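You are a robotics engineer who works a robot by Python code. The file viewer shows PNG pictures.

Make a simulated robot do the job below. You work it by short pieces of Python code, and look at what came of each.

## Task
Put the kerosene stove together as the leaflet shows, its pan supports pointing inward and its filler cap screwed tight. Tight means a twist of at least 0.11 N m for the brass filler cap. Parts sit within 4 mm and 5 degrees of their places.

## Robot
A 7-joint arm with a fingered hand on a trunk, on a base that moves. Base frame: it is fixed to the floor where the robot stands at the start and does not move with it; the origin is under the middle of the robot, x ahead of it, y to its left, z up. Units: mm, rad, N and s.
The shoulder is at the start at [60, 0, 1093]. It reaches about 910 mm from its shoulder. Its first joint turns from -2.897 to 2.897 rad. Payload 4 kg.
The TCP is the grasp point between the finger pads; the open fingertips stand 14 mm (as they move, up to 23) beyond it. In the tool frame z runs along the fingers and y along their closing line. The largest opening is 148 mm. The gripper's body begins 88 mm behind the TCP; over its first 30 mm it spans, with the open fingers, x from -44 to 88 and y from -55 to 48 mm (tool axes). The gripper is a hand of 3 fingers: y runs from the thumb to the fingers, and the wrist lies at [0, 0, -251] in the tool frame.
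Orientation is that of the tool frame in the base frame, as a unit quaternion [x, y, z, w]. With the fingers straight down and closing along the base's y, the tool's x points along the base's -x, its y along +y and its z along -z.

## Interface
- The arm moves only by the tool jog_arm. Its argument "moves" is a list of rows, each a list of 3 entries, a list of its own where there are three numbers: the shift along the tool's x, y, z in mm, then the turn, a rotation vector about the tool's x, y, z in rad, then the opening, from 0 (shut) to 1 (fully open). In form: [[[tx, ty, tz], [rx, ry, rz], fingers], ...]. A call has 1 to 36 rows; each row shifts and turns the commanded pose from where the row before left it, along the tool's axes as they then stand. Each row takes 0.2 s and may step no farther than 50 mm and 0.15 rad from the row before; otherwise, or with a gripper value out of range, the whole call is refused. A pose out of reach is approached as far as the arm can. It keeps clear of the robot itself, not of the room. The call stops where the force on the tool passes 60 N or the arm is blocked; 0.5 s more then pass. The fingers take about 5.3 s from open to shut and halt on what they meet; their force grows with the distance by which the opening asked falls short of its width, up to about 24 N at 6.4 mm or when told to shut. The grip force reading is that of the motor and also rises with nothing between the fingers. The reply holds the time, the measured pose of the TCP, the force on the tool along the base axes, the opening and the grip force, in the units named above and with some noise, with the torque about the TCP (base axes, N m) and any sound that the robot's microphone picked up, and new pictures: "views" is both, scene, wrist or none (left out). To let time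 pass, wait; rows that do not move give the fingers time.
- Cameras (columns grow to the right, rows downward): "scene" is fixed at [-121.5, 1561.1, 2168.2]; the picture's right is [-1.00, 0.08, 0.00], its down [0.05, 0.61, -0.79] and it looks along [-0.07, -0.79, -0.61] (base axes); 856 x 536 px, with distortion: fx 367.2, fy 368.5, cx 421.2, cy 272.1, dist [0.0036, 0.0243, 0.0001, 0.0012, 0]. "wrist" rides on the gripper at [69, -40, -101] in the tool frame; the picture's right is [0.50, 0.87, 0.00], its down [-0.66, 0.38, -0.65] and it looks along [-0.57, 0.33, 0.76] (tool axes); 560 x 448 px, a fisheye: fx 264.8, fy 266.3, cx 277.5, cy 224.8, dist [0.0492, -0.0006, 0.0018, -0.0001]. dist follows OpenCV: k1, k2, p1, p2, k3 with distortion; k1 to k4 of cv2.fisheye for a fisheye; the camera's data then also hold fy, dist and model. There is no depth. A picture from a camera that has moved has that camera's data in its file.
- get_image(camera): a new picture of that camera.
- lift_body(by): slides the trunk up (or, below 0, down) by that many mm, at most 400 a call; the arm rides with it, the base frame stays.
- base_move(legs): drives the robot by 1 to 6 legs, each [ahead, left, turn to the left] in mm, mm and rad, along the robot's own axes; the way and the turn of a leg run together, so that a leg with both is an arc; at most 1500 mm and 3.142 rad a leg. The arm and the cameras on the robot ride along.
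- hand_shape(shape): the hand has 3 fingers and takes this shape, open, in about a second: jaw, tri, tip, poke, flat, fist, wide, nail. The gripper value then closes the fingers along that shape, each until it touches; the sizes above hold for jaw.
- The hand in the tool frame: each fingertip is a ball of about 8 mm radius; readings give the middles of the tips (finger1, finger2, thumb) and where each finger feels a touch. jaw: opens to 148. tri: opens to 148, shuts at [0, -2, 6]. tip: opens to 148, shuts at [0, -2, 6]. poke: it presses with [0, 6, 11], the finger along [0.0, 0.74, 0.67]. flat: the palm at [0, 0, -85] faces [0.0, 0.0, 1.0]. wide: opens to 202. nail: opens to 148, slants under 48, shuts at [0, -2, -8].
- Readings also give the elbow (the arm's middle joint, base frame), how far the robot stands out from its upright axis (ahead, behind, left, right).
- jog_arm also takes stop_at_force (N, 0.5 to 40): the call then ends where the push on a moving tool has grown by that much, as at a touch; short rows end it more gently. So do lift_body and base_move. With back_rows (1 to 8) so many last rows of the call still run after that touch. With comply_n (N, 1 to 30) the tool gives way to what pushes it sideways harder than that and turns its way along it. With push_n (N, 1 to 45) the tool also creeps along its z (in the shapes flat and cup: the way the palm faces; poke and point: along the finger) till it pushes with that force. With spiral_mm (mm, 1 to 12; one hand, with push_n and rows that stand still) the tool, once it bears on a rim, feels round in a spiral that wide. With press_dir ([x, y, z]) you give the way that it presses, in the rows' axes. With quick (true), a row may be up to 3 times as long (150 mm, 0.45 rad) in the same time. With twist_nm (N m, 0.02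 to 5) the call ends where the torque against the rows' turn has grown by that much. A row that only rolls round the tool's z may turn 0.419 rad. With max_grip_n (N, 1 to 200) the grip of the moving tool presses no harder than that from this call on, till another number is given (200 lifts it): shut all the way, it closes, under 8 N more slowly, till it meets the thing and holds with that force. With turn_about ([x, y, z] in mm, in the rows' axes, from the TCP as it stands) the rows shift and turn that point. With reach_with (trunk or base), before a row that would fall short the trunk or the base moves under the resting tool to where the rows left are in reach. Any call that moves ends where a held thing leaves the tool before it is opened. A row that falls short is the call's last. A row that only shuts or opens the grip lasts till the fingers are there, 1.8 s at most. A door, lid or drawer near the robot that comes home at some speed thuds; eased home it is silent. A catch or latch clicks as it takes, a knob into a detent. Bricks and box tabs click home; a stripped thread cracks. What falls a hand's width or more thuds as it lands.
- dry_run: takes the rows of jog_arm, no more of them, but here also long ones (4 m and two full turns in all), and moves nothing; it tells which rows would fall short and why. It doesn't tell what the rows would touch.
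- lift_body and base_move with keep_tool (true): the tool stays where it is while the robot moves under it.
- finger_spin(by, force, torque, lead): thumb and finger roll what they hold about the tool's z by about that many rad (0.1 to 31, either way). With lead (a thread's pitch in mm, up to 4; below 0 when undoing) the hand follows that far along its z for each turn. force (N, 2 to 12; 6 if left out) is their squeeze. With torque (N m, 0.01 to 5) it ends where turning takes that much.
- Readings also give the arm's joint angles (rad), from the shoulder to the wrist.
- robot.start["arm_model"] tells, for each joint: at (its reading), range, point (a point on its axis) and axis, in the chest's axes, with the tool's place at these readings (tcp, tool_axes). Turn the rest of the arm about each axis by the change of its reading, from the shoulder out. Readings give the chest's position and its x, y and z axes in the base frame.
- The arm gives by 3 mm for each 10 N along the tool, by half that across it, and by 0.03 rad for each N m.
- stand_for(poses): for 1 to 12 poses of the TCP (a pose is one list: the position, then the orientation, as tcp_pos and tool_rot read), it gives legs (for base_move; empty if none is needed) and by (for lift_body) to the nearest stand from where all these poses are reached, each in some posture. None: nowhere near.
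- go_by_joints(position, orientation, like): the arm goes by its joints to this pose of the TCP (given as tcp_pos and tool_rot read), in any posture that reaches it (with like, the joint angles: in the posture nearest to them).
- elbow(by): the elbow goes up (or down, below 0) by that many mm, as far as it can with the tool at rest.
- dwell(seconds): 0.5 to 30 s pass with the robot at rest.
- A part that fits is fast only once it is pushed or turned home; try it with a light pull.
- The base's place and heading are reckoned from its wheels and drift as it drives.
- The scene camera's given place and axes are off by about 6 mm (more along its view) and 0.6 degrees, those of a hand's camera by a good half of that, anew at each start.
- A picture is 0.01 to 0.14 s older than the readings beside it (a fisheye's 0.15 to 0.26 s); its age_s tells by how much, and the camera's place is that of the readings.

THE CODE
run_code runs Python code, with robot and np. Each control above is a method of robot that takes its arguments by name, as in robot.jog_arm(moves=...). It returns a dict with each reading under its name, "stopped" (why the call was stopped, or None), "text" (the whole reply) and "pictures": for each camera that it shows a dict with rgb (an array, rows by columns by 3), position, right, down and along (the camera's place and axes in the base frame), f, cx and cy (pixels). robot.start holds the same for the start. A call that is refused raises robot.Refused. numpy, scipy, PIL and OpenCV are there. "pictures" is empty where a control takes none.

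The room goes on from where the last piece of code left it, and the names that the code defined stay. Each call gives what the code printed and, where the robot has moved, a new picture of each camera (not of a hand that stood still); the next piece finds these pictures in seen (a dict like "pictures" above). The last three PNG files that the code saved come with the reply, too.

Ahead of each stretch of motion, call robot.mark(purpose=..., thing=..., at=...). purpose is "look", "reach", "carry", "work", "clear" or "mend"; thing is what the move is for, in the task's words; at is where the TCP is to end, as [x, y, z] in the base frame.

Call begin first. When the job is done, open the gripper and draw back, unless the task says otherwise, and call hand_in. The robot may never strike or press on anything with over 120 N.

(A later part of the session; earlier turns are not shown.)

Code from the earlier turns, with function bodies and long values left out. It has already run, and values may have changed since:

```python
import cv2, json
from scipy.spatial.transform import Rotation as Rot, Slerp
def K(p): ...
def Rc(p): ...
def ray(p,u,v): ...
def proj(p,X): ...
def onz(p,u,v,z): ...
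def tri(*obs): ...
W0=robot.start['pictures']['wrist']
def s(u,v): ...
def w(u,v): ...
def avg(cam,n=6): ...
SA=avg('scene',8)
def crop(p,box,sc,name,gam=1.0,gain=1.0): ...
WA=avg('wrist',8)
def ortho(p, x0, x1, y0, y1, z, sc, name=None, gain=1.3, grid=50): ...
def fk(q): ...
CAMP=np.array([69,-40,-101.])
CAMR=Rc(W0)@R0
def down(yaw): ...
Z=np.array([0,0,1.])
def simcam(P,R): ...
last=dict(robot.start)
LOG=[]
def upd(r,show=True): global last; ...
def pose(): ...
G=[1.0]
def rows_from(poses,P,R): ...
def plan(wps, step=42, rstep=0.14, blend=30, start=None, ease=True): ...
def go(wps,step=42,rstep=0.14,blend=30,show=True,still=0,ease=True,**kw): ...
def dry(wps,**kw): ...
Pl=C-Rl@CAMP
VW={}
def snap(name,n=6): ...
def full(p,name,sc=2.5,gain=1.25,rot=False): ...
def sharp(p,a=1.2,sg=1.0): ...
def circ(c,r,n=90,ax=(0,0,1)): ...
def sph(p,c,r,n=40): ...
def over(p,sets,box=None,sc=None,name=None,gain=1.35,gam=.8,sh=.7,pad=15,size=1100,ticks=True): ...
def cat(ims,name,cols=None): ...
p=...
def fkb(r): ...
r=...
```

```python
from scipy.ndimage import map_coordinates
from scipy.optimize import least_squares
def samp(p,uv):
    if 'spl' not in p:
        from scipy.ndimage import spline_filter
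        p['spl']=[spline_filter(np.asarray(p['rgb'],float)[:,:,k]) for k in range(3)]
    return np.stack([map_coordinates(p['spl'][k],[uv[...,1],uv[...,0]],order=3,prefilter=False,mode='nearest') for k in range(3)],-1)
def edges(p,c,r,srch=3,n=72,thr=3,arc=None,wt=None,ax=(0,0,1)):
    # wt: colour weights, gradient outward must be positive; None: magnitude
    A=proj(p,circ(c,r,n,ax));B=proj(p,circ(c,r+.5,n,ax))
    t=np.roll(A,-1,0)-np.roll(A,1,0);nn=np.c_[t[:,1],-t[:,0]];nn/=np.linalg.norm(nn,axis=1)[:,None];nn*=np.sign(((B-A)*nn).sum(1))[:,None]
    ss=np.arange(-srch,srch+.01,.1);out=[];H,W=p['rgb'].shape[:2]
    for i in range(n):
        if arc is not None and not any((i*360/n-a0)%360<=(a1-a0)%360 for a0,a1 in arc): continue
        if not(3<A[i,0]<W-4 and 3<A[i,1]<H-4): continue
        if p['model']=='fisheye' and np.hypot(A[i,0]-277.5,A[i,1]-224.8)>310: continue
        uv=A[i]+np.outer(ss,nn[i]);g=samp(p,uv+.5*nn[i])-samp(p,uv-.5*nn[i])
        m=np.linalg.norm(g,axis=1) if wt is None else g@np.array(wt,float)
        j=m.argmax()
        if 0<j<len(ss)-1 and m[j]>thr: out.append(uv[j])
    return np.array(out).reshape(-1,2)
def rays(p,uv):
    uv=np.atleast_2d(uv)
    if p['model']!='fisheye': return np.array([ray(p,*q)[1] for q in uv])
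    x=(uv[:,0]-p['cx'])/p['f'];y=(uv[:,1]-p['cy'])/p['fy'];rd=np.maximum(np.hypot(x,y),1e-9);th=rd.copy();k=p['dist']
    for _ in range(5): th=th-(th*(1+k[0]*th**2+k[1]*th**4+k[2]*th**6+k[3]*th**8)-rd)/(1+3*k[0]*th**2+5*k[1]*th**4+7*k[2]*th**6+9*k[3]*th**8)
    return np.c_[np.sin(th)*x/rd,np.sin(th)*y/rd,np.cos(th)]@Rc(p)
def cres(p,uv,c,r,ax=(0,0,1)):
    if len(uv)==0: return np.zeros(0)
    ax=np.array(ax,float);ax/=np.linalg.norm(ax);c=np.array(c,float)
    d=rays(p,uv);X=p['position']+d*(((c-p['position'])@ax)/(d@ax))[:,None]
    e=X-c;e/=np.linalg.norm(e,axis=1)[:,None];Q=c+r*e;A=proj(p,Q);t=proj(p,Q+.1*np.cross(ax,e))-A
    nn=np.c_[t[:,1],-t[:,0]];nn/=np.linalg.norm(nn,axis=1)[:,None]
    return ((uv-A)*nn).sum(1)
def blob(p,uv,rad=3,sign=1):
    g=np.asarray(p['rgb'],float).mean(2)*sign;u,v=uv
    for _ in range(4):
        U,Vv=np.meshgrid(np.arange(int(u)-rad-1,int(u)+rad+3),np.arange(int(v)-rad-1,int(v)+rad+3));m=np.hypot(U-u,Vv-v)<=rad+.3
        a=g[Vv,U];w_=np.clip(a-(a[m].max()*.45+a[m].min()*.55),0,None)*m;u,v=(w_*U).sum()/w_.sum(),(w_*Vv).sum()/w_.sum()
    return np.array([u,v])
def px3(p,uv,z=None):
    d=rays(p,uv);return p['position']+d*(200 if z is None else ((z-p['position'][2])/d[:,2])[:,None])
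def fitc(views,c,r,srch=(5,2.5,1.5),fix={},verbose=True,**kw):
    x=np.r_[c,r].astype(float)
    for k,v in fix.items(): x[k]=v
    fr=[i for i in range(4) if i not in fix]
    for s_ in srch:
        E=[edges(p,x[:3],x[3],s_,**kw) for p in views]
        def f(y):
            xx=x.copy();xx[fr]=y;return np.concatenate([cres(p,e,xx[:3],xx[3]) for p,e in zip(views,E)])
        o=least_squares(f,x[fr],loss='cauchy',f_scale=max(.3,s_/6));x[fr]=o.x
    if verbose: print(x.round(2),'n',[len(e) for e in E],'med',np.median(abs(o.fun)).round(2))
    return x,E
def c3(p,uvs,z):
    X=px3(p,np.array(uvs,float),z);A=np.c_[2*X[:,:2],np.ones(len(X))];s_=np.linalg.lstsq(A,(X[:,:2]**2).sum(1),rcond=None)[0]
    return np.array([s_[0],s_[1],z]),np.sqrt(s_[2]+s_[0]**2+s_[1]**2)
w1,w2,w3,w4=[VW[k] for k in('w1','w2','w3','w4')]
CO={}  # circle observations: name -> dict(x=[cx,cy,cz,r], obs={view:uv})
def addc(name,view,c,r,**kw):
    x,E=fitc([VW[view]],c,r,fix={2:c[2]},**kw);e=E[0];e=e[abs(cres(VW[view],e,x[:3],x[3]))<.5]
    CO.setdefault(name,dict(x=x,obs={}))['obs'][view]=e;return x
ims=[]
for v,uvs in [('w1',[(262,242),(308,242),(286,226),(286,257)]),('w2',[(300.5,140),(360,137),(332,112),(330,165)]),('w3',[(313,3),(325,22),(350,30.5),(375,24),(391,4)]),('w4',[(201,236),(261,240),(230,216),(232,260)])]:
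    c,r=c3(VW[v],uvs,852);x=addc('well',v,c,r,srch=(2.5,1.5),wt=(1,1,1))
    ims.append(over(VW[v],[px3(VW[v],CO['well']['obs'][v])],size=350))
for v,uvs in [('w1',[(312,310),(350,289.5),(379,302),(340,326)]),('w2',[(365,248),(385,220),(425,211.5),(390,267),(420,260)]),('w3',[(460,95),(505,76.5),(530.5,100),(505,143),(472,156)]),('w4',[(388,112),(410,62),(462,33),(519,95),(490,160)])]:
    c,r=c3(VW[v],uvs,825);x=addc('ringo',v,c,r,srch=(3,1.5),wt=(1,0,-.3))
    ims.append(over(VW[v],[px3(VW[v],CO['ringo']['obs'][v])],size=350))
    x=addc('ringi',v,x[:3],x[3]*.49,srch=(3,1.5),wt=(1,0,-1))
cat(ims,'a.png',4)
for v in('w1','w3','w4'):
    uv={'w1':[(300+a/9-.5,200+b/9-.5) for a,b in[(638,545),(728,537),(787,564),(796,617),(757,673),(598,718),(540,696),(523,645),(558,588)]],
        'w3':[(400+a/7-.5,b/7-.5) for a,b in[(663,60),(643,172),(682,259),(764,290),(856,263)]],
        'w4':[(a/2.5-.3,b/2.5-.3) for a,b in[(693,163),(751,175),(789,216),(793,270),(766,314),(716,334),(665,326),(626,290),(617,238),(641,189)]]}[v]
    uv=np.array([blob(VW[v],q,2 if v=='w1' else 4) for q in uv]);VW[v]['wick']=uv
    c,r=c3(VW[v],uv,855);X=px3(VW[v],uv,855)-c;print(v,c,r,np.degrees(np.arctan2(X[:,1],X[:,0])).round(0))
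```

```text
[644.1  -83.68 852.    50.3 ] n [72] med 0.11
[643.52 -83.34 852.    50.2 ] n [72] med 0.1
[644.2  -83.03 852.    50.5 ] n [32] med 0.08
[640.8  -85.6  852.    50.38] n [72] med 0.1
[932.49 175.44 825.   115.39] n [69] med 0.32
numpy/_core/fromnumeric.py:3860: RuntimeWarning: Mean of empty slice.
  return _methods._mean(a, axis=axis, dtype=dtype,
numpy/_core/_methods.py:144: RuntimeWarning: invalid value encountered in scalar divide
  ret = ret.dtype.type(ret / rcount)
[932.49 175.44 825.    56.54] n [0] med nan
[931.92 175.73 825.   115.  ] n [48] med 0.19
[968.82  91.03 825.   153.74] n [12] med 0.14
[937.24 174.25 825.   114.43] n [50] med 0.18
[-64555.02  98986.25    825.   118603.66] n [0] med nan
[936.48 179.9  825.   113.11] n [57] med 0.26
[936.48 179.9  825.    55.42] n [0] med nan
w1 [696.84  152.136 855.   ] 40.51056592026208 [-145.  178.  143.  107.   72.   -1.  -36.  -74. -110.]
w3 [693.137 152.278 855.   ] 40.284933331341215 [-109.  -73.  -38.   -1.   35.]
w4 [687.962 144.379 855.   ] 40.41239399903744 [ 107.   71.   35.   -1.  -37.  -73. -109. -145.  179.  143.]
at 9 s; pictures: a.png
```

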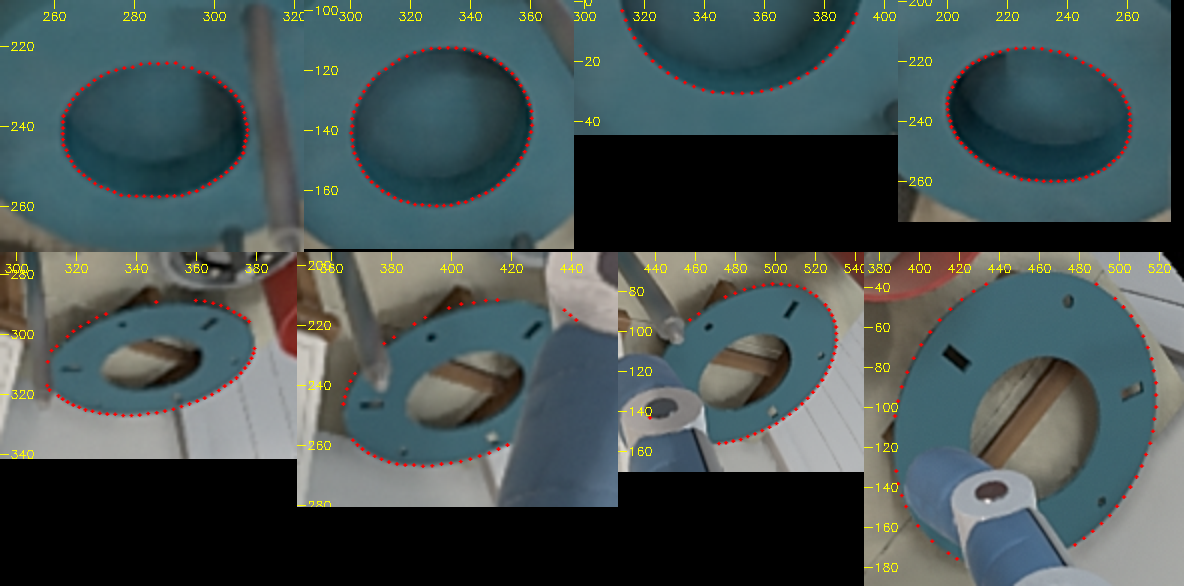

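```python
del CO['ringi'],CO['ringo']
PT={}
def addp(n,v,uv): PT.setdefault(n,dict(x=None,obs={}))['obs'][v]=np.array(uv,float)
for v in('w1','w3','w4'):
    uv=VW[v]['wick'];c,r=c3(VW[v],uv,855);X=px3(VW[v],uv,855)-c
    for q,a in zip(uv,np.degrees(np.arctan2(X[:,1],X[:,0]))): addp('wick%d'%(round(a/36)%10),v,q)
# ring holes and slots
addp('h1','w1',blob(w1,(335.3,296.7),2,-1));addp('h1','w2',blob(w2,(393.3,224),3,-1));addp('h1','w3',blob(w3,(466.7,98),3,-1))
addp('s1','w1',blob(w1,(364.5,296.5),4,-1));addp('s1','w2',blob(w2,(427,221.5),5,-1));addp('s1','w3',blob(w3,(508.3,89.5),6,-1));addp('s1','w4',blob(w4,(419,75.5),9,-1))
a_=tri((w2,357.5,225),(w3,422.5,100.5),(w4,342,237))[0];b_=tri((w2,134,160),(w3,128,99),(w1,131,238))[0];print(a_,b_)
ex=(b_-a_)/np.linalg.norm(b_-a_);ey=np.cross(Z,ex)*np.sin(np.radians(26))+Z*np.cos(np.radians(26));ey-=ex*(ex@ey);ey/=np.linalg.norm(ey);print(ex,ey)
def patch(p,X,e1,e2,h,st=.5):
    g=np.arange(-h,h+.01,st);A,B=np.meshgrid(g,g);uv=proj(p,X+A.reshape(-1,1)*e1+B.reshape(-1,1)*e2)
    return samp(p,uv).reshape(len(g),len(g),3).astype(np.float32)
def match(ref,p,X,e1,e2,h=16,sr=10,st=.5):
    t=cv2.GaussianBlur(patch(ref,X,e1,e2,h,st),(0,0),1.);b=cv2.GaussianBlur(patch(p,X,e1,e2,h+sr,st),(0,0),1.)
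    m=cv2.matchTemplate(b,t,cv2.TM_CCOEFF_NORMED);i,j=np.unravel_index(m.argmax(),m.shape)
    if not(0<i<m.shape[0]-1 and 0<j<m.shape[1]-1): return 0,None
    sub=lambda a,b,c:.5*(a-c)/(a-2*b+c)
    return m[i,j],proj(p,X+((j+sub(*m[i,j-1:j+2]))*st-sr)*e1+((i+sub(*m[i-1:i+2,j]))*st-sr)*e2)[0]
nl=np.cross(ex,ey)
LUV=[(182,110),(181,130),(297,108),(297,138),(385,125),(365,153),(220,155),(190,156),(162,178),(160,200),(236,172),(236,200),(316,172),(316,198),(391,174),(391,202),(205,221),(280,221),(358,221),(236,243),(236,267),(316,243),(315,262),(389,244),(355,287),(208,289),(330,307),(370,305),(162,260)]
for k,uv in enumerate(LUV):
    o,d=ray(w3,*uv);X=o+d*((a_-o)@nl)/(d@nl);addp('L%d'%k,'w3',uv)
    for v in('w1','w2','w4'):
        sc,q=match(w3,VW[v],X,ex,ey)
        if sc>.9: addp('L%d'%k,v,q)
print({k:list(v['obs']) for k,v in PT.items() if k[0]=='L'})
HE=np.zeros(6);DV={}
def corr(p,he=None,dv=None):
    he=HE if he is None else he;q=dict(p);M=Rc(p);U,_,Vt=np.linalg.svd(M);M=U@Vt
    q['position']=p['position']+M.T@CAMR@he[:3];M=Rot.from_rotvec(he[3:]/1000).as_matrix()@M
    if dv is not None: q['position']=q['position']+dv[:3];M=M@Rot.from_rotvec(dv[3:]/1000).as_matrix().T
    q['right'],q['down'],q['along']=M;return q
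def cv(v): return corr(VW[v],HE,DV.get(v))
def BA(sp=.7,sr=1.5,spx=.25,verbose=True):
    global HE
    pts=[k for k in PT if len(PT[k]['obs'])>1];cs=list(CO)
    vs=sorted({v for k in pts for v in PT[k]['obs']}|{v for k in cs for v in CO[k]['obs']})
    for k in pts:
        if PT[k]['x'] is None: PT[k]['x']=tri(*[(cv(v),*q) for v,q in PT[k]['obs'].items()])[0]
    x0=np.r_[HE,np.concatenate([DV.get(v,np.zeros(6)) for v in vs]),np.concatenate([PT[k]['x'] for k in pts]),np.concatenate([CO[k]['x'] for k in cs])]
    a=6+6*len(vs);b=a+3*len(pts)
    idx={v:[i for i,k in enumerate(pts) if v in PT[k]['obs']] for v in vs};ob={v:np.array([PT[pts[i]]['obs'][v] for i in idx[v]]) for v in vs}
    def f(x):
        X=x[a:b].reshape(-1,3);Cc=x[b:].reshape(-1,4);R_=[]
        for j,v in enumerate(vs):
            p=corr(VW[v],x[:6],x[6+6*j:12+6*j])
            if idx[v]: R_.append(((proj(p,X[idx[v]])-ob[v])/spx).ravel())
            for i,k in enumerate(cs):
                if v in CO[k]['obs']: R_.append(cres(p,CO[k]['obs'][v],Cc[i,:3],Cc[i,3])/spx/2)
        R_=np.concatenate(R_);R_=np.sign(R_)*np.sqrt(4*np.log1p(R_**2/4))
        return np.r_[x[:3]/3,x[3:6]/6,(x[6:a].reshape(-1,6)/np.r_[[sp]*3,[sr]*3]).ravel(),R_]
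    o=least_squares(f,x0);x=o.x;sd=np.sqrt(np.diag(np.linalg.pinv(o.jac.T@o.jac)))
    HE=x[:6]
    for j,v in enumerate(vs): DV[v]=x[6+6*j:12+6*j]
    for i,k in enumerate(pts): PT[k]['x']=x[a+3*i:a+3*i+3]
    for i,k in enumerate(cs): CO[k]['x']=x[b+4*i:b+4*i+4]
    print('HE',HE,'sd',sd[:6],'rms',np.sqrt(np.mean(o.fun[a:]**2))*spx)
    if verbose:
        for v in vs: print(v,DV[v].round(1))
        for i,k in enumerate(cs): print(k,CO[k]['x'].round(1),sd[b+4*i:b+4*i+4].round(1))
BA()
print(np.mean([PT['wick%d'%i]['x'] for i in range(10)],0))
```

```text
[796.4  -9.3 898.3] [ 656.2 -410.4  896.2]
[-0.33  -0.944 -0.005] [ 0.412 -0.149  0.899]
{'L0': ['w3', 'w1', 'w2', 'w4'], 'L1': ['w3', 'w2'], 'L2': ['w3'], 'L3': ['w3', 'w1', 'w2'], 'L4': ['w3', 'w2', 'w4'], 'L5': ['w3', 'w2', 'w4'], 'L6': ['w3', 'w1', 'w2'], 'L7': ['w3', 'w1', 'w2'], 'L8': ['w3', 'w2'], 'L9': ['w3', 'w2'], 'L10': ['w3', 'w1', 'w2'], 'L11': ['w3', 'w1', 'w2'], 'L12': ['w3', 'w1', 'w2', 'w4'], 'L13': ['w3', 'w1', 'w4'], 'L14': ['w3', 'w2', 'w4'], 'L15': ['w3', 'w2', 'w4'], 'L16': ['w3', 'w2'], 'L17': ['w3', 'w1', 'w2'], 'L18': ['w3', 'w1'], 'L19': ['w3', 'w1', 'w2'], 'L20': ['w3', 'w2'], 'L21': ['w3', 'w1'], 'L22': ['w3'], 'L23': ['w3', 'w2'], 'L24': ['w3'], 'L25': ['w3'], 'L26': ['w3'], 'L27': ['w3'], 'L28': ['w3']}
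HE [-0.703 -0.677 -1.93  -1.208 -3.182  2.005] sd [1.428 1.3   2.438 1.71  2.359 2.476] rms 0.07735530579130993
w1 [ 0.5  0.4 -0.3 -1.   0.  -0.6]
w2 [-0.5 -0.3  0.7  0.6 -0.5 -0.5]
w3 [-0.3 -0.2  0.2  0.9  0.   0.1]
w4 [ 0.2  0.1 -0.6  0.1  0.3  1.6]
well [642.3 -83.5 855.1  50.1] [0.8 0.9 3.6 0.2]
[687.457 146.567 863.828]
at 9 s; pictures: none, as the robot has not moved
```

```python
Bc=np.mean([PT['wick%d'%i]['x'] for i in range(10)],0)
def rz(c,l,n=60): return [circ([c[0],c[1],z],r,n if r>15 else 20) for r,z in l]
print(tri((cv('w1'),376.4,280),(cv('w4'),282.3,108.2),(corr(WA),314,322.7)))
print(tri((cv('w1'),372.7,270),(cv('w4'),281.3,100),(cv('w3'),513,18)))
S_=rz(Bc,[(8,898),(6,866),(25,866),(46,866),(63,866),(73,856),(60,820),(47,792)])
cat([over(cv('w1'),S_,size=700,pad=5),over(cv('w4'),S_,size=700,pad=5),over(corr(WA),S_,size=700,pad=5),over(cv('w3'),S_,size=700,pad=5)],'a.png',2)
cat([over(cv('w1'),[],(360,255,392,290),size=600),over(cv('w4'),[],(262,85,302,125),size=600)],'b.png',2)
```

```text
(array([688.4, 146.2, 895.2]), [1.6, 1.2, 2.8])
(array([688.3, 146.2, 863. ]), [0.6, 1.6, 1.6])
at 9 s; pictures: a.png, b.png
```

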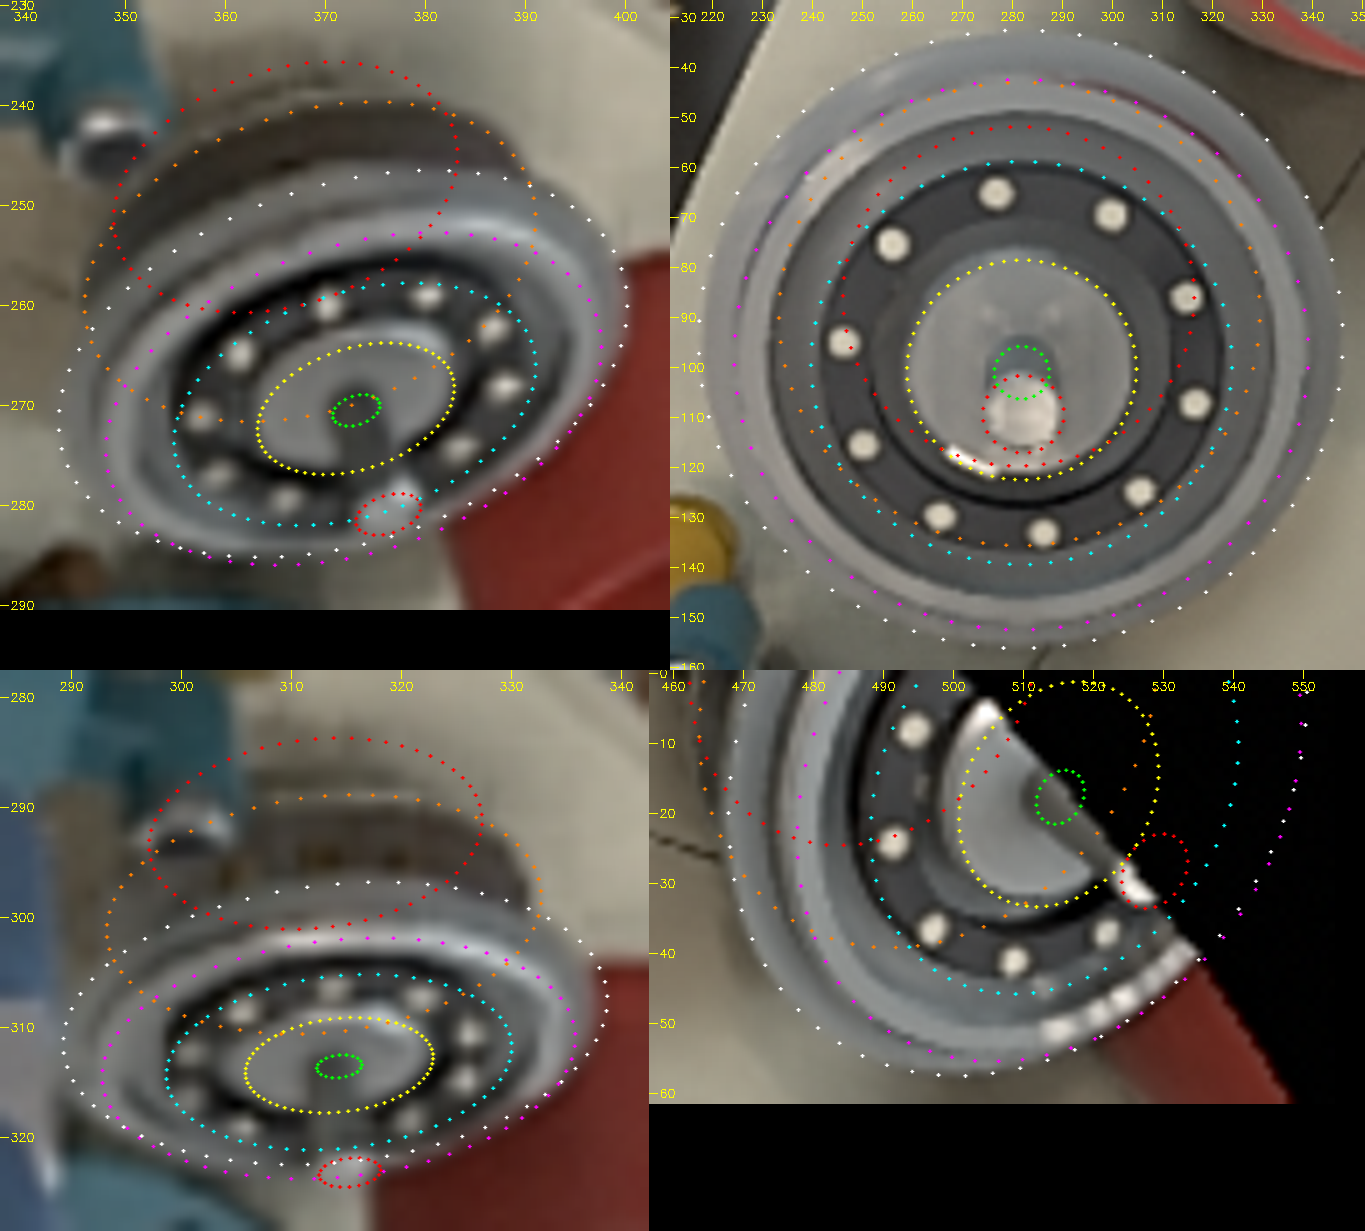

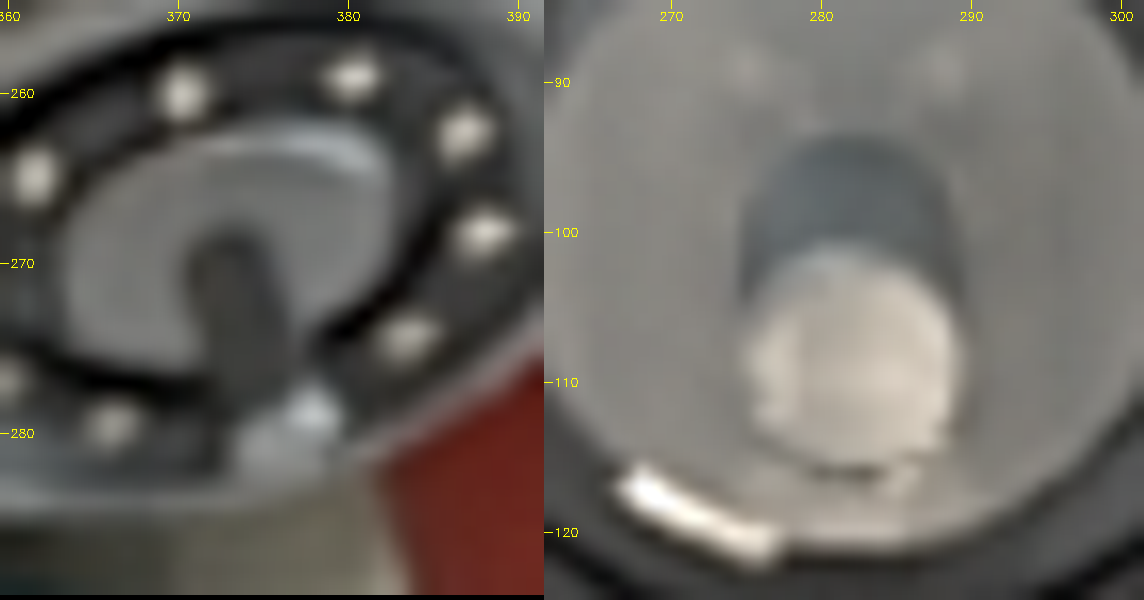

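```python
go([([687.5,146.5,925],down(-111),0.3)],step=11,still=1);p=snap('w5')
print(p['R'].T@(p['position']-p['P']))
def tipsph(p,r=None):
    return [sph(p,p['P']+p['R']@np.array(t),8) for t in (r or last)['fingertips']]
q=cv('w5');over(q,rz(Bc,[(7.3,897),(7.3,863),(40,863.8)])+tipsph(q),(0,0,560,448),2.5,'a.png');
```

```text
t: 12.2
tcp_pos: [686.5, 144.0, 925.8]
tool_rot: [0.822, 0.569, 0.001, 0.002]
force: [0.8, -0.4, 0.6]
ft_torque: [0.0, 0.0, -0.01]
finger_gap: 42.9
grip_force: 0.0
shape: jaw
fingertips: [[25.1, 13.7, 6.1], [-24.7, 14.0, 5.4], [-0.3, -28.5, 6.3]]
joint angles: [-0.442, 0.435, -0.082, 1.939, 0.047, 0.764, 0.36]
joints allow a turn about the tool's z of: [3.491, -4.363]
chest position: [205.1, 148.2, 1093.1]
--
[ 69.816 -39.318 -97.919]
a.png (0, 0, 560, 448) 2.5
at 12 s; pictures: scene, wrist, a.png
```

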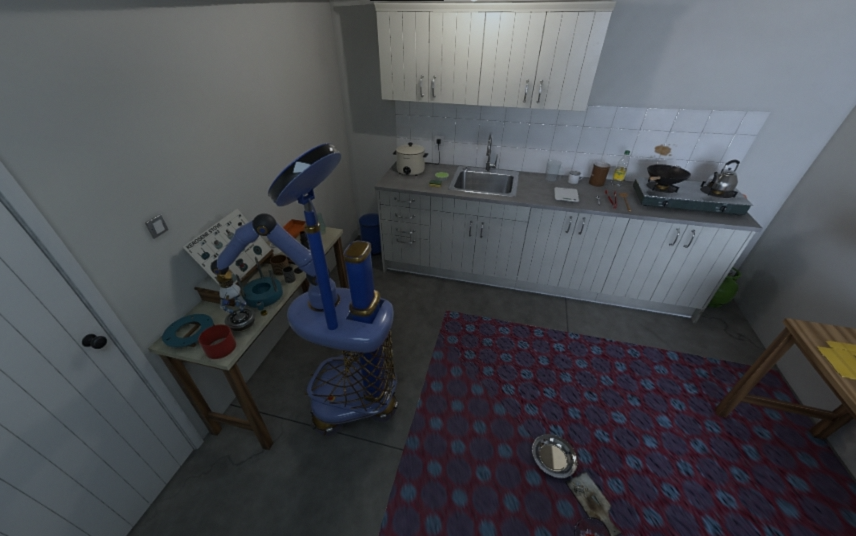

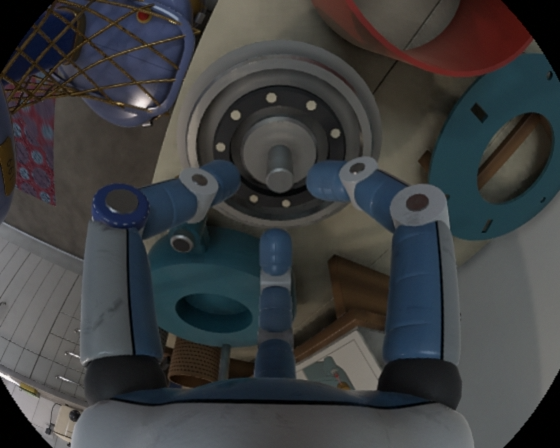

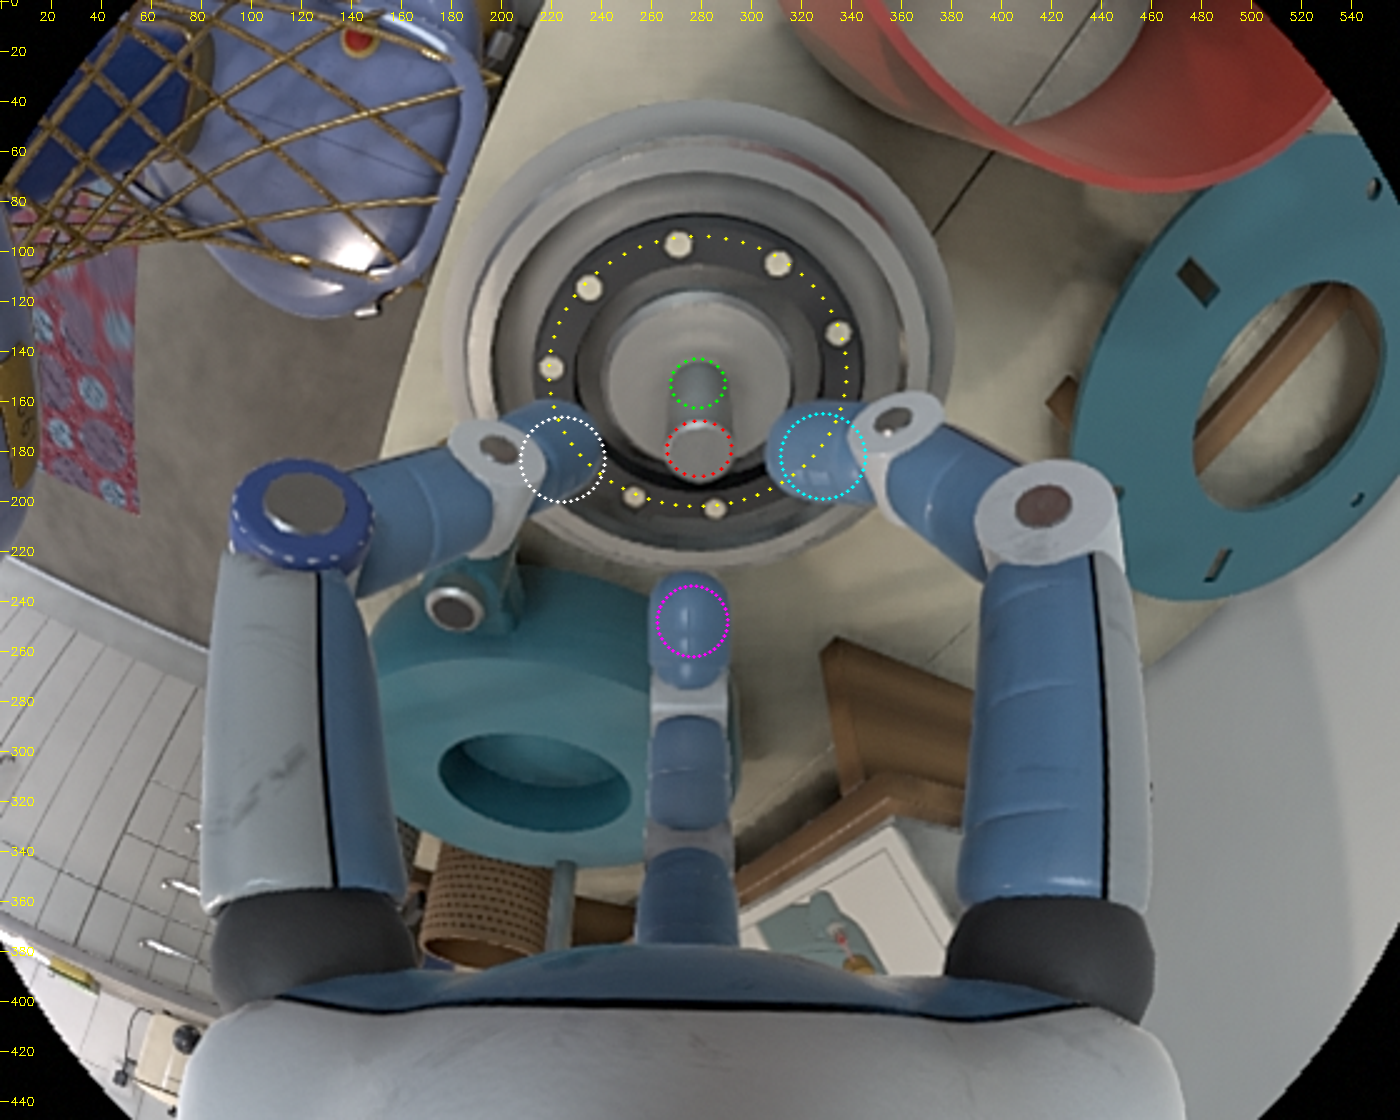

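```python
CAMR=np.array([[.5,.8660254,0],[-.6547,.378,-.6546],[-.5669,.3273,.756]]);U,_,Vt=np.linalg.svd(CAMR);CAMR=U@Vt
def camtool(p):
    M=Rc(p);U,_,Vt=np.linalg.svd(M);R=(U@Vt).T@CAMR;return p['position']-R@CAMP,R
def ang(R):
    yaw=np.degrees(np.arctan2(-R[0,1],R[1,1]));return round(float(yaw),2),(R[:2,2]*1000).round(1)
for v,p in VW.items():
    P,R=camtool(p);print(v,P,ang(R),p['P'],ang(p['R']))
def addviews(v,wick=False,well=True,leaf=True):
    q=cv(v)
    if wick:
        for i in wick: addp('wick%d'%i,v,blob(VW[v],proj(q,PT['wick%d'%i]['x'])[0],7))
    if well:
        x=CO['well']['x'];xx,E=fitc([q],x[:3],x[3],srch=(3,1.5),fix={2:x[2]},wt=(1,1,1));e=E[0];CO['well']['obs'][v]=e[abs(cres(q,e,xx[:3],xx[3]))<.5]
    if leaf:
        for k in PT:
            if k[0]=='L' and PT[k]['x'] is not None:
                uv=proj(q,PT[k]['x'])[0]
                if 10<uv[0]<550 and 10<uv[1]<380:
                    sc,m=match(cv('w3'),q,PT[k]['x'],ex,ey)
                    if sc>.92: addp(k,v,m)
addviews('w5',wick=[0,1,2,3,4,7,8] if 0 else [i for i in range(10) if not 155<proj(cv('w5'),PT['wick%d'%i]['x'])[0][1]<195])
BA();Bc=np.mean([PT['wick%d'%i]['x'] for i in range(10)],0);print(Bc)
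TC=corr(simcam(np.zeros(3),np.eye(3)))
for az,l in[(30,[(417,202),(357,167),(328,178),(420,365),(446,205)]),(270,[(122,200),(199,179),(222,179),(122,362),(91,207)])]:
    e=np.array([np.cos(np.radians(az)),np.sin(np.radians(az)),0]);n=np.cross(Z,e);n*=np.sign(n@CAMP)
    for uv,off in zip(l,[11,10,0,5,11]):
        o,d=ray(TC,*uv);X=o+d*(off-o@n)/(d@n);print(az,uv,round(X@e,1),round(X[2],1))
print(tri((cv('w2'),270.5,208.5),(cv('w3'),286.5,86),(cv('w4'),229.5,352)),tri((cv('w2'),376.5,239.5),(cv('w3'),451,103.5),(cv('w1'),309,322.5)),tri((cv('w2'),393,140),(cv('w4'),141.5,300.5),(cv('w1'),319.3,272)))
```

```text
w1 [ 331.379 -160.914 1158.224] (-19.11, array([-1.1,  0.7])) [ 332.1 -160.5 1159.1] (-19.23, array([0., 0.]))
w2 [ 521.855 -169.555 1148.467] (-28.05, array([113.4, -13.8])) [ 521.8 -169.9 1153.1] (-28.06, array([113.8, -14.2]))
w3 [ 636.87  -176.913 1142.74 ] (-46.99, array([ 354.7, -118. ])) [ 639.6 -176.3 1145.1] (-47.13, array([ 353.1, -119.8]))
w4 [ 684.19   143.452 1055.708] (-111.24, array([-2.9, -9.4])) [ 685.1  143.6 1058.5] (-111.19, array([-2.7, -6.7]))
w5 [687.376 144.529 922.705] (-110.68, array([ 4.2, -1.9])) [686.5 144.  925.8] (-110.62, array([ 3.9, -2.2]))
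[641.58 -88.01 855.1   50.73] n [72] med 0.09
HE [-1.976  0.174 -3.302 -0.967 -2.489  2.286] sd [1.139 1.143 2.293 1.487 2.19  2.22 ] rms 0.07530714300688272
w1 [ 0.8  0.3 -0.3 -1.  -0.3 -1. ]
w2 [-0.7 -0.3  0.9  0.7 -0.4 -0.7]
w3 [-0.4 -0.   0.2  1.   0.1 -0. ]
w4 [ 0.5 -0.  -0.2 -0.8  0.1  0.7]
w5 [-0.3  0.  -0.6  0.9  0.3  1.6]
well [642.5 -84.  858.7  49.9] [0.7 0.7 2.9 0.2]
[687.784 144.954 867.049]
30 (417, 202) 53.1 -45.4
30 (357, 167) 41.3 -13.0
30 (328, 178) 27.1 4.4
30 (420, 365) 38.0 -87.6
30 (446, 205) 59.9 -51.2
270 (122, 200) 58.5 -48.4
270 (199, 179) 40.2 -21.7
270 (222, 179) 30.5 0.4
270 (122, 362) 42.1 -88.1
270 (91, 207) 64.7 -55.5
(array([ 660.4, -177. , 1006.7]), [0.0, 0.1, 0.1]) (array([ 716.4,  -21. , 1004.2]), [0.4, 0.6, 1.0]) (array([ 553. ,  -52.7, 1007.7]), [0.7, 0.2, 0.7])
at 12 s; pictures: none, as the robot has not moved
```

```python
OFFS=[p['R'].T@(p['position']-p['P']) for p in VW.values()]
def now():
    p=robot.get_image(camera='wrist')['pictures']['wrist'];P0,R=camtool(p)
    Pr=np.array(last['tcp_pos']);return p['position']-R@np.mean(OFFS,0),R
def snap(name,n=6):
    p=avg('wrist',n);Pr=np.array(last['tcp_pos']);_,R=camtool(p);OFFS.append(R.T@(p['position']-Pr))
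    p['P']=p['position']-R@np.mean(OFFS,0);p['R']=R;p['q']=last['joint angles'];p['tips']=last['fingertips'];VW[name]=p
    print(name,'tcp from camera',p['P'].round(1),ang(R));return p
pose=now
def grip(g,n=1,**kw):
    G[0]=g;return upd(robot.jog_arm(moves=[[[0,0,0],[0,0,0],g]]*n,**kw))
go([([687.8,145,890],down(-111),0.18)],step=12,show=False)
grip(0,1);snap('b1');
```

```text
t: 15.7
tcp_pos: [687.6, 146.4, 890.2]
tool_rot: [0.825, 0.565, -0.002, -0.001]
force: [1.1, 0.1, 0.2]
mean force: [-0.36, 0.15, 0.02]
ft_torque: [0.03, -0.01, -0.04]
finger_gap: 10.7
grip_force: 16.6
shape: jaw
fingertips: [[10.6, 6.9, 6.5], [-9.8, 6.4, 6.2], [-0.4, -12.7, 5.9]]
touch: [[7.9, 3.3, 5.5], [-5.9, 3.1, 6.3], [0.9, -8.2, 5.8]]
joint angles: [-0.463, 0.513, -0.105, 1.95, 0.08, 0.688, 0.342]
joints allow a turn about the tool's z of: [3.491, -4.363]
chest position: [205.2, 148.2, 1093.4]
--
b1 tcp from camera [687.2 144.2 890.1] (-111.1, array([-5.2, -0.9]))
at 16 s; pictures: scene, wrist
```

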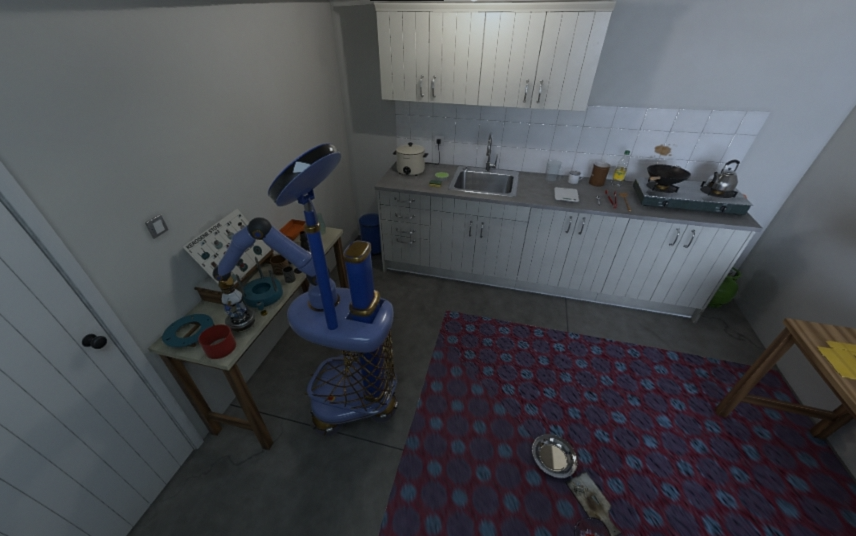

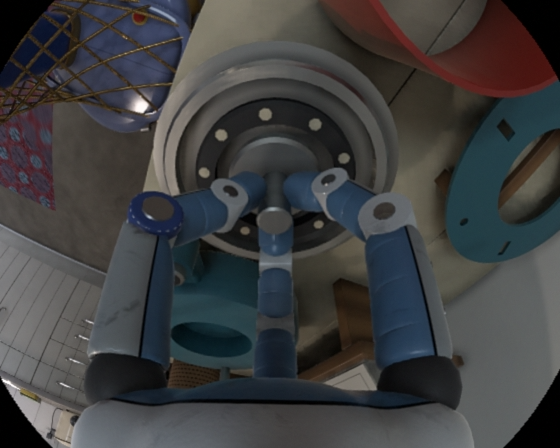

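```python
TK=np.array([642.7,-84.0,0])
robot.mark(purpose='carry',thing='burner',at=[642.7,-84,925])
go([([687.5,145,1130],None,0),([642.7,-84,1130],None,0),([642.7,-84,1112],down(-111),0)],step=32,blend=45,still=2);snap('b2');
```

```text
t: 20.1
tcp_pos: [642.8, -84.5, 1112.8]
tool_rot: [0.824, 0.567, 0.004, -0.001]
force: [0.0, 0.9, -2.3]
mean force: [0.03, -0.21, -2.72]
ft_torque: [0.01, 0.02, -0.02]
finger_gap: 11.0
grip_force: 23.9
shape: jaw
fingertips: [[11.0, 8.7, 6.1], [-9.9, 7.2, 6.4], [0.0, -12.4, 5.4]]
touch: [[7.3, 5.7, 6.9], [-5.5, 3.5, 6.3], [0.9, -8.8, 4.5]]
joint angles: [-0.077, 0.244, -0.307, 1.6, 0.082, 1.307, -0.209]
joints allow a turn about the tool's z of: [4.014, -2.793]
chest position: [205.3, 148.0, 1093.4]
--
b2 tcp from camera [ 641.9  -84.6 1113.3] (-111.0, array([4.7, 4.4]))
at 20 s; pictures: scene, wrist
```

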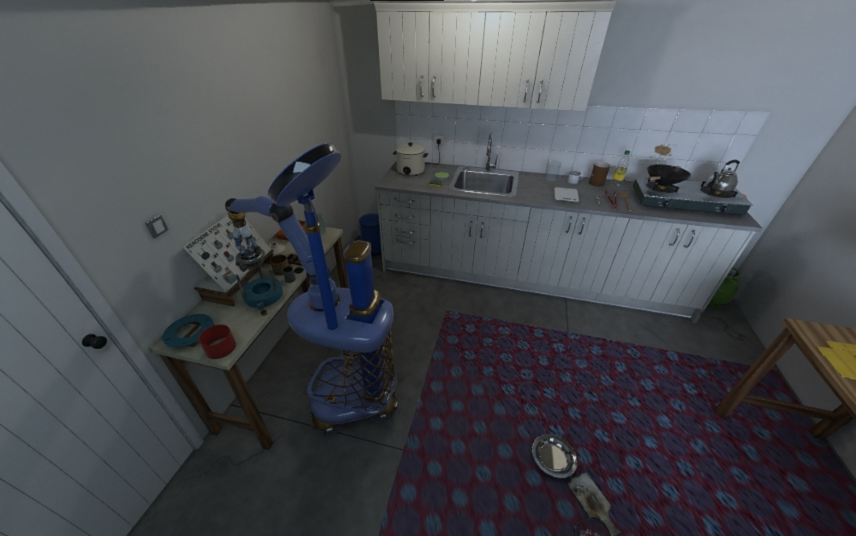

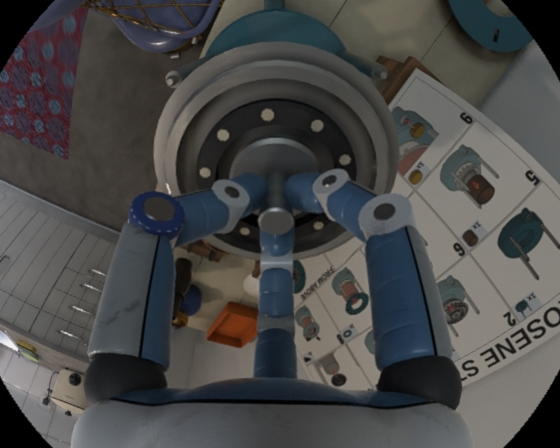

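```python
addviews('b2',well=False)
addp('r1','w2',(270.5,208.5));addp('r1','w3',(286.5,86));addp('r1','w4',(229.5,352))
BA()
Wk=np.array([PT['wick%d'%i]['x'] for i in range(10)]);Bc=Wk.mean(0)
a0=np.mean([(np.arctan2(*(Wk[i]-Bc)[1::-1])-np.radians(36*i)+np.pi)%(2*np.pi)-np.pi for i in range(10)]);rw=np.linalg.norm((Wk-Bc)[:,:2],axis=1).mean()
WM=np.array([[rw*np.cos(a0+np.radians(36*i)),rw*np.sin(a0+np.radians(36*i)),0] for i in range(10)]);print(Bc,rw)
def pnp(q,M,uv,c):
    o=least_squares(lambda x:(proj(q,Rot.from_rotvec(x[3:]/1000).apply(M)+x[:3])-uv).ravel(),np.r_[c,0,0,0]);return o.x,np.abs(o.fun).max()
uv0=proj(cv('b1'),Wk);ids=[i for i in range(10) if uv0[i,1]<180 or (uv0[i,1]>218 and abs(uv0[i,0]-277)>22)];print(ids)
for v in('b1','b2'):
    uv=np.array([blob(VW[v],uv0[i],8 if uv0[i,1]<180 else 5) for i in ids])
    x,e=pnp(cv(v),WM[ids],uv,VW[v]['P']-[0,0,23]);bot=x[:3]+Rot.from_rotvec(x[3:]/1000).apply([0,0,-72]);print(v,x,e,'bottom',bot,bot-VW[v]['P'])
q=cv('b2');over(q,[circ([716.4,-21,1005],3,12),circ([553,-52.7,1007],3,12),circ(TK+[0,0,858],106),px3(q,uv)],(140,0,420,260),4,'a.png');
```

```text
HE [-2.024  0.791 -3.749 -0.619 -1.901  1.242] sd [0.962 0.922 2.121 1.229 2.    1.954] rms 0.0758343237301924
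b2 [ 0.3 -0.4  0.  -0.5 -0.4 -0.4]
w1 [ 0.9  0.5 -0.4 -0.9 -0.3 -0.8]
w2 [-0.8 -0.3  0.8  0.6 -0.4 -0.6]
w3 [-0.4 -0.1  0.2  0.9  0.6  0.2]
w4 [ 0.3  0.2 -0.1 -0.6  0.1  0.7]
w5 [-0.4  0.2 -0.4  0.9  0.4  1.5]
well [642.6 -83.7 859.6  49.8] [0.6 0.7 2.6 0.1]
[688.134 144.94  868.078] 39.1465667488185
[1, 2, 3, 4, 5, 7, 9]
b1 [684.805 145.444 869.721   4.564   3.062 -22.229] 0.08886634870066246 bottom [684.588 145.775 797.722] [ -2.65    1.526 -92.37 ]
b2 [ 640.377  -84.087 1093.174    0.455   -2.956  -37.384] 0.22849214662846862 bottom [ 640.59   -84.058 1021.174] [ -1.314   0.54  -92.149]
a.png (140, 0, 420, 260) 4
at 20 s; pictures: a.png
```

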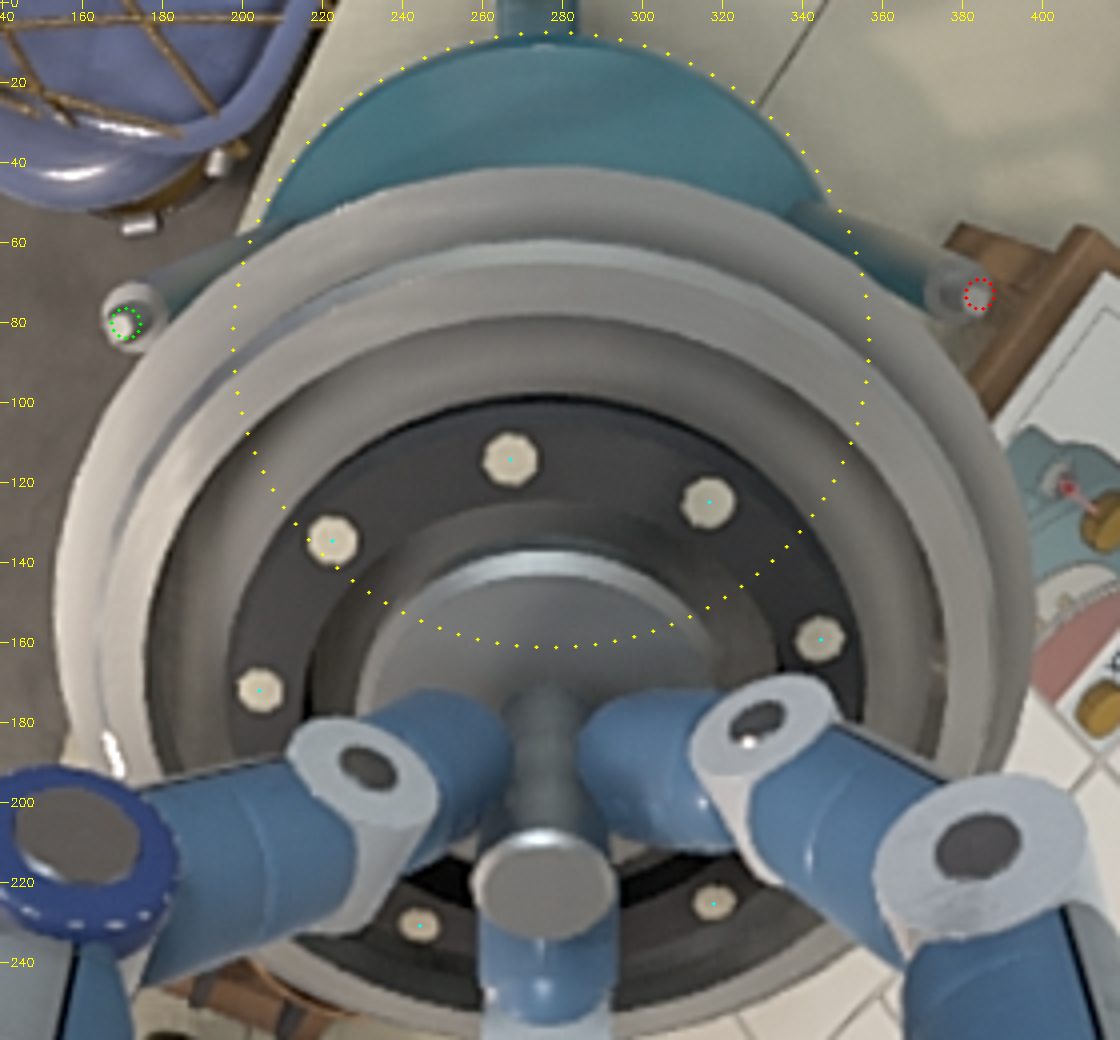

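```python
def brief():
    P,R=now();print('t',last['t'],'cam',P.round(1),ang(R),'read',last['tcp_pos'],'F',last.get('mean force',last['force']),'M',last['ft_torque'],'gap',last['finger_gap'],last['grip_force'],'stop',last['stopped'],[l for l in last['text'].split('\n') if 'sound' in l or 'heard' in l])
go([([643.9,-84.2,964],None,0)],step=25,show=False);brief()
P,R=now()
go([([643.9,-84.2,956],None,0),([643.9,-84.2,905],None,0)],step=5,blend=0,ease=False,show=False,stop_at_force=5);brief();snap('b3');
```

```text
t 22.0 cam [645.7 -84.8 962.9] (-111.03, array([3.3, 5.4])) read [645.5, -84.9, 962.8] F [0.5, 1.2, -2.1] M [-0.04, 0.01, 0.01] gap 11.3 24.6 stop None []
t 24.2 cam [642.8 -83.1 928.9] (-111.03, array([6.3, 4.8])) read [642.3, -82.4, 928.2] F [-0.3, 0.1, -1.2] M [-0.04, -0.06, -0.01] gap 11.6 23.7 stop stopped in row 9: the force on the tool changed by as much as was asked; the commanded pose now lies on the row's line, as far along as the tool got []
b3 tcp from camera [642.8 -83.  928.8] (-111.03, array([6.3, 4.8]))
at 24 s; pictures: scene, wrist
```

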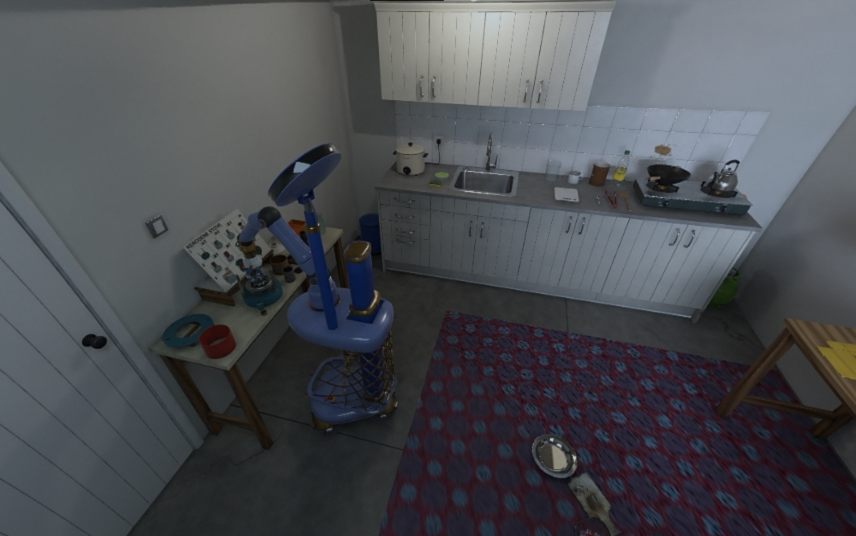

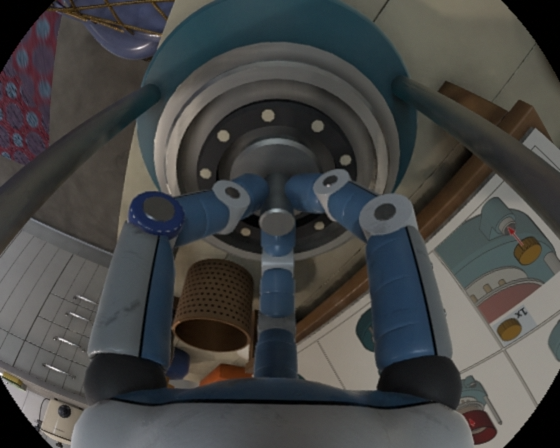

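```python
def burner(v,c):
    uv=np.array([blob(VW[v],uv0[i],8 if uv0[i,1]<180 else 5) for i in ids]);print(v,pnp(cv(v),WM[ids],uv,c))
burner('b3',VW['b3']['P']-[0,0,20])
x=CO['well']['x']
for v,arc in[('w1',(-40,60)),('w2',(-20,70)),('w4',(215,315)),('w5',(215,315))]:
    fitc([cv(v)],[x[0],x[1],830],x[3],srch=(3,1.5),fix={0:x[0],1:x[1],3:x[3]},arc=[arc],wt=(-1,-1,-1))
robot.mark(purpose='work',thing='burner',at=[642.7,-84,927])
def press(n,k=3,**kw):
    r=upd(robot.jog_arm(moves=[[[0,0,0],[0,0,0],G[0]]]*k,push_n=n,**kw),False);brief();return r
press(7,4);snap('b4');burner('b4',VW['b4']['P']-[0,0,20])
S1=avg('scene',6);crop(sharp(S1,.8),(230,245,300,315),12,'a.png',gain=1.8,gam=.8);
```

```text
b3 (array([641.386, -82.247, 909.045,   1.264,  -3.778, -31.457]), np.float64(0.2126441804938679))
[642.65 -83.72 829.85  49.82] n [21] med 0.21
[642.65 -83.72 829.3   49.82] n [18] med 0.25
[642.65 -83.72 829.91  49.82] n [21] med 0.14
[642.65 -83.72 829.51  49.82] n [21] med 0.11
t 25.4 cam [642.7 -83.  929.4] (-111.0, array([6.3, 4.6])) read [642.1, -82.4, 928.3] F [-0.45, 0.16, 3.04] M [-0.06, -0.01, -0.03] gap 11.7 24.2 stop None []
b4 tcp from camera [642.6 -82.9 929.3] (-111.0, array([6.3, 4.6]))
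b4 (array([641.225, -82.131, 910.278,   4.186,  -1.248, -32.735]), np.float64(0.24144041193829935))
at 25 s; pictures: scene, wrist, a.png
```

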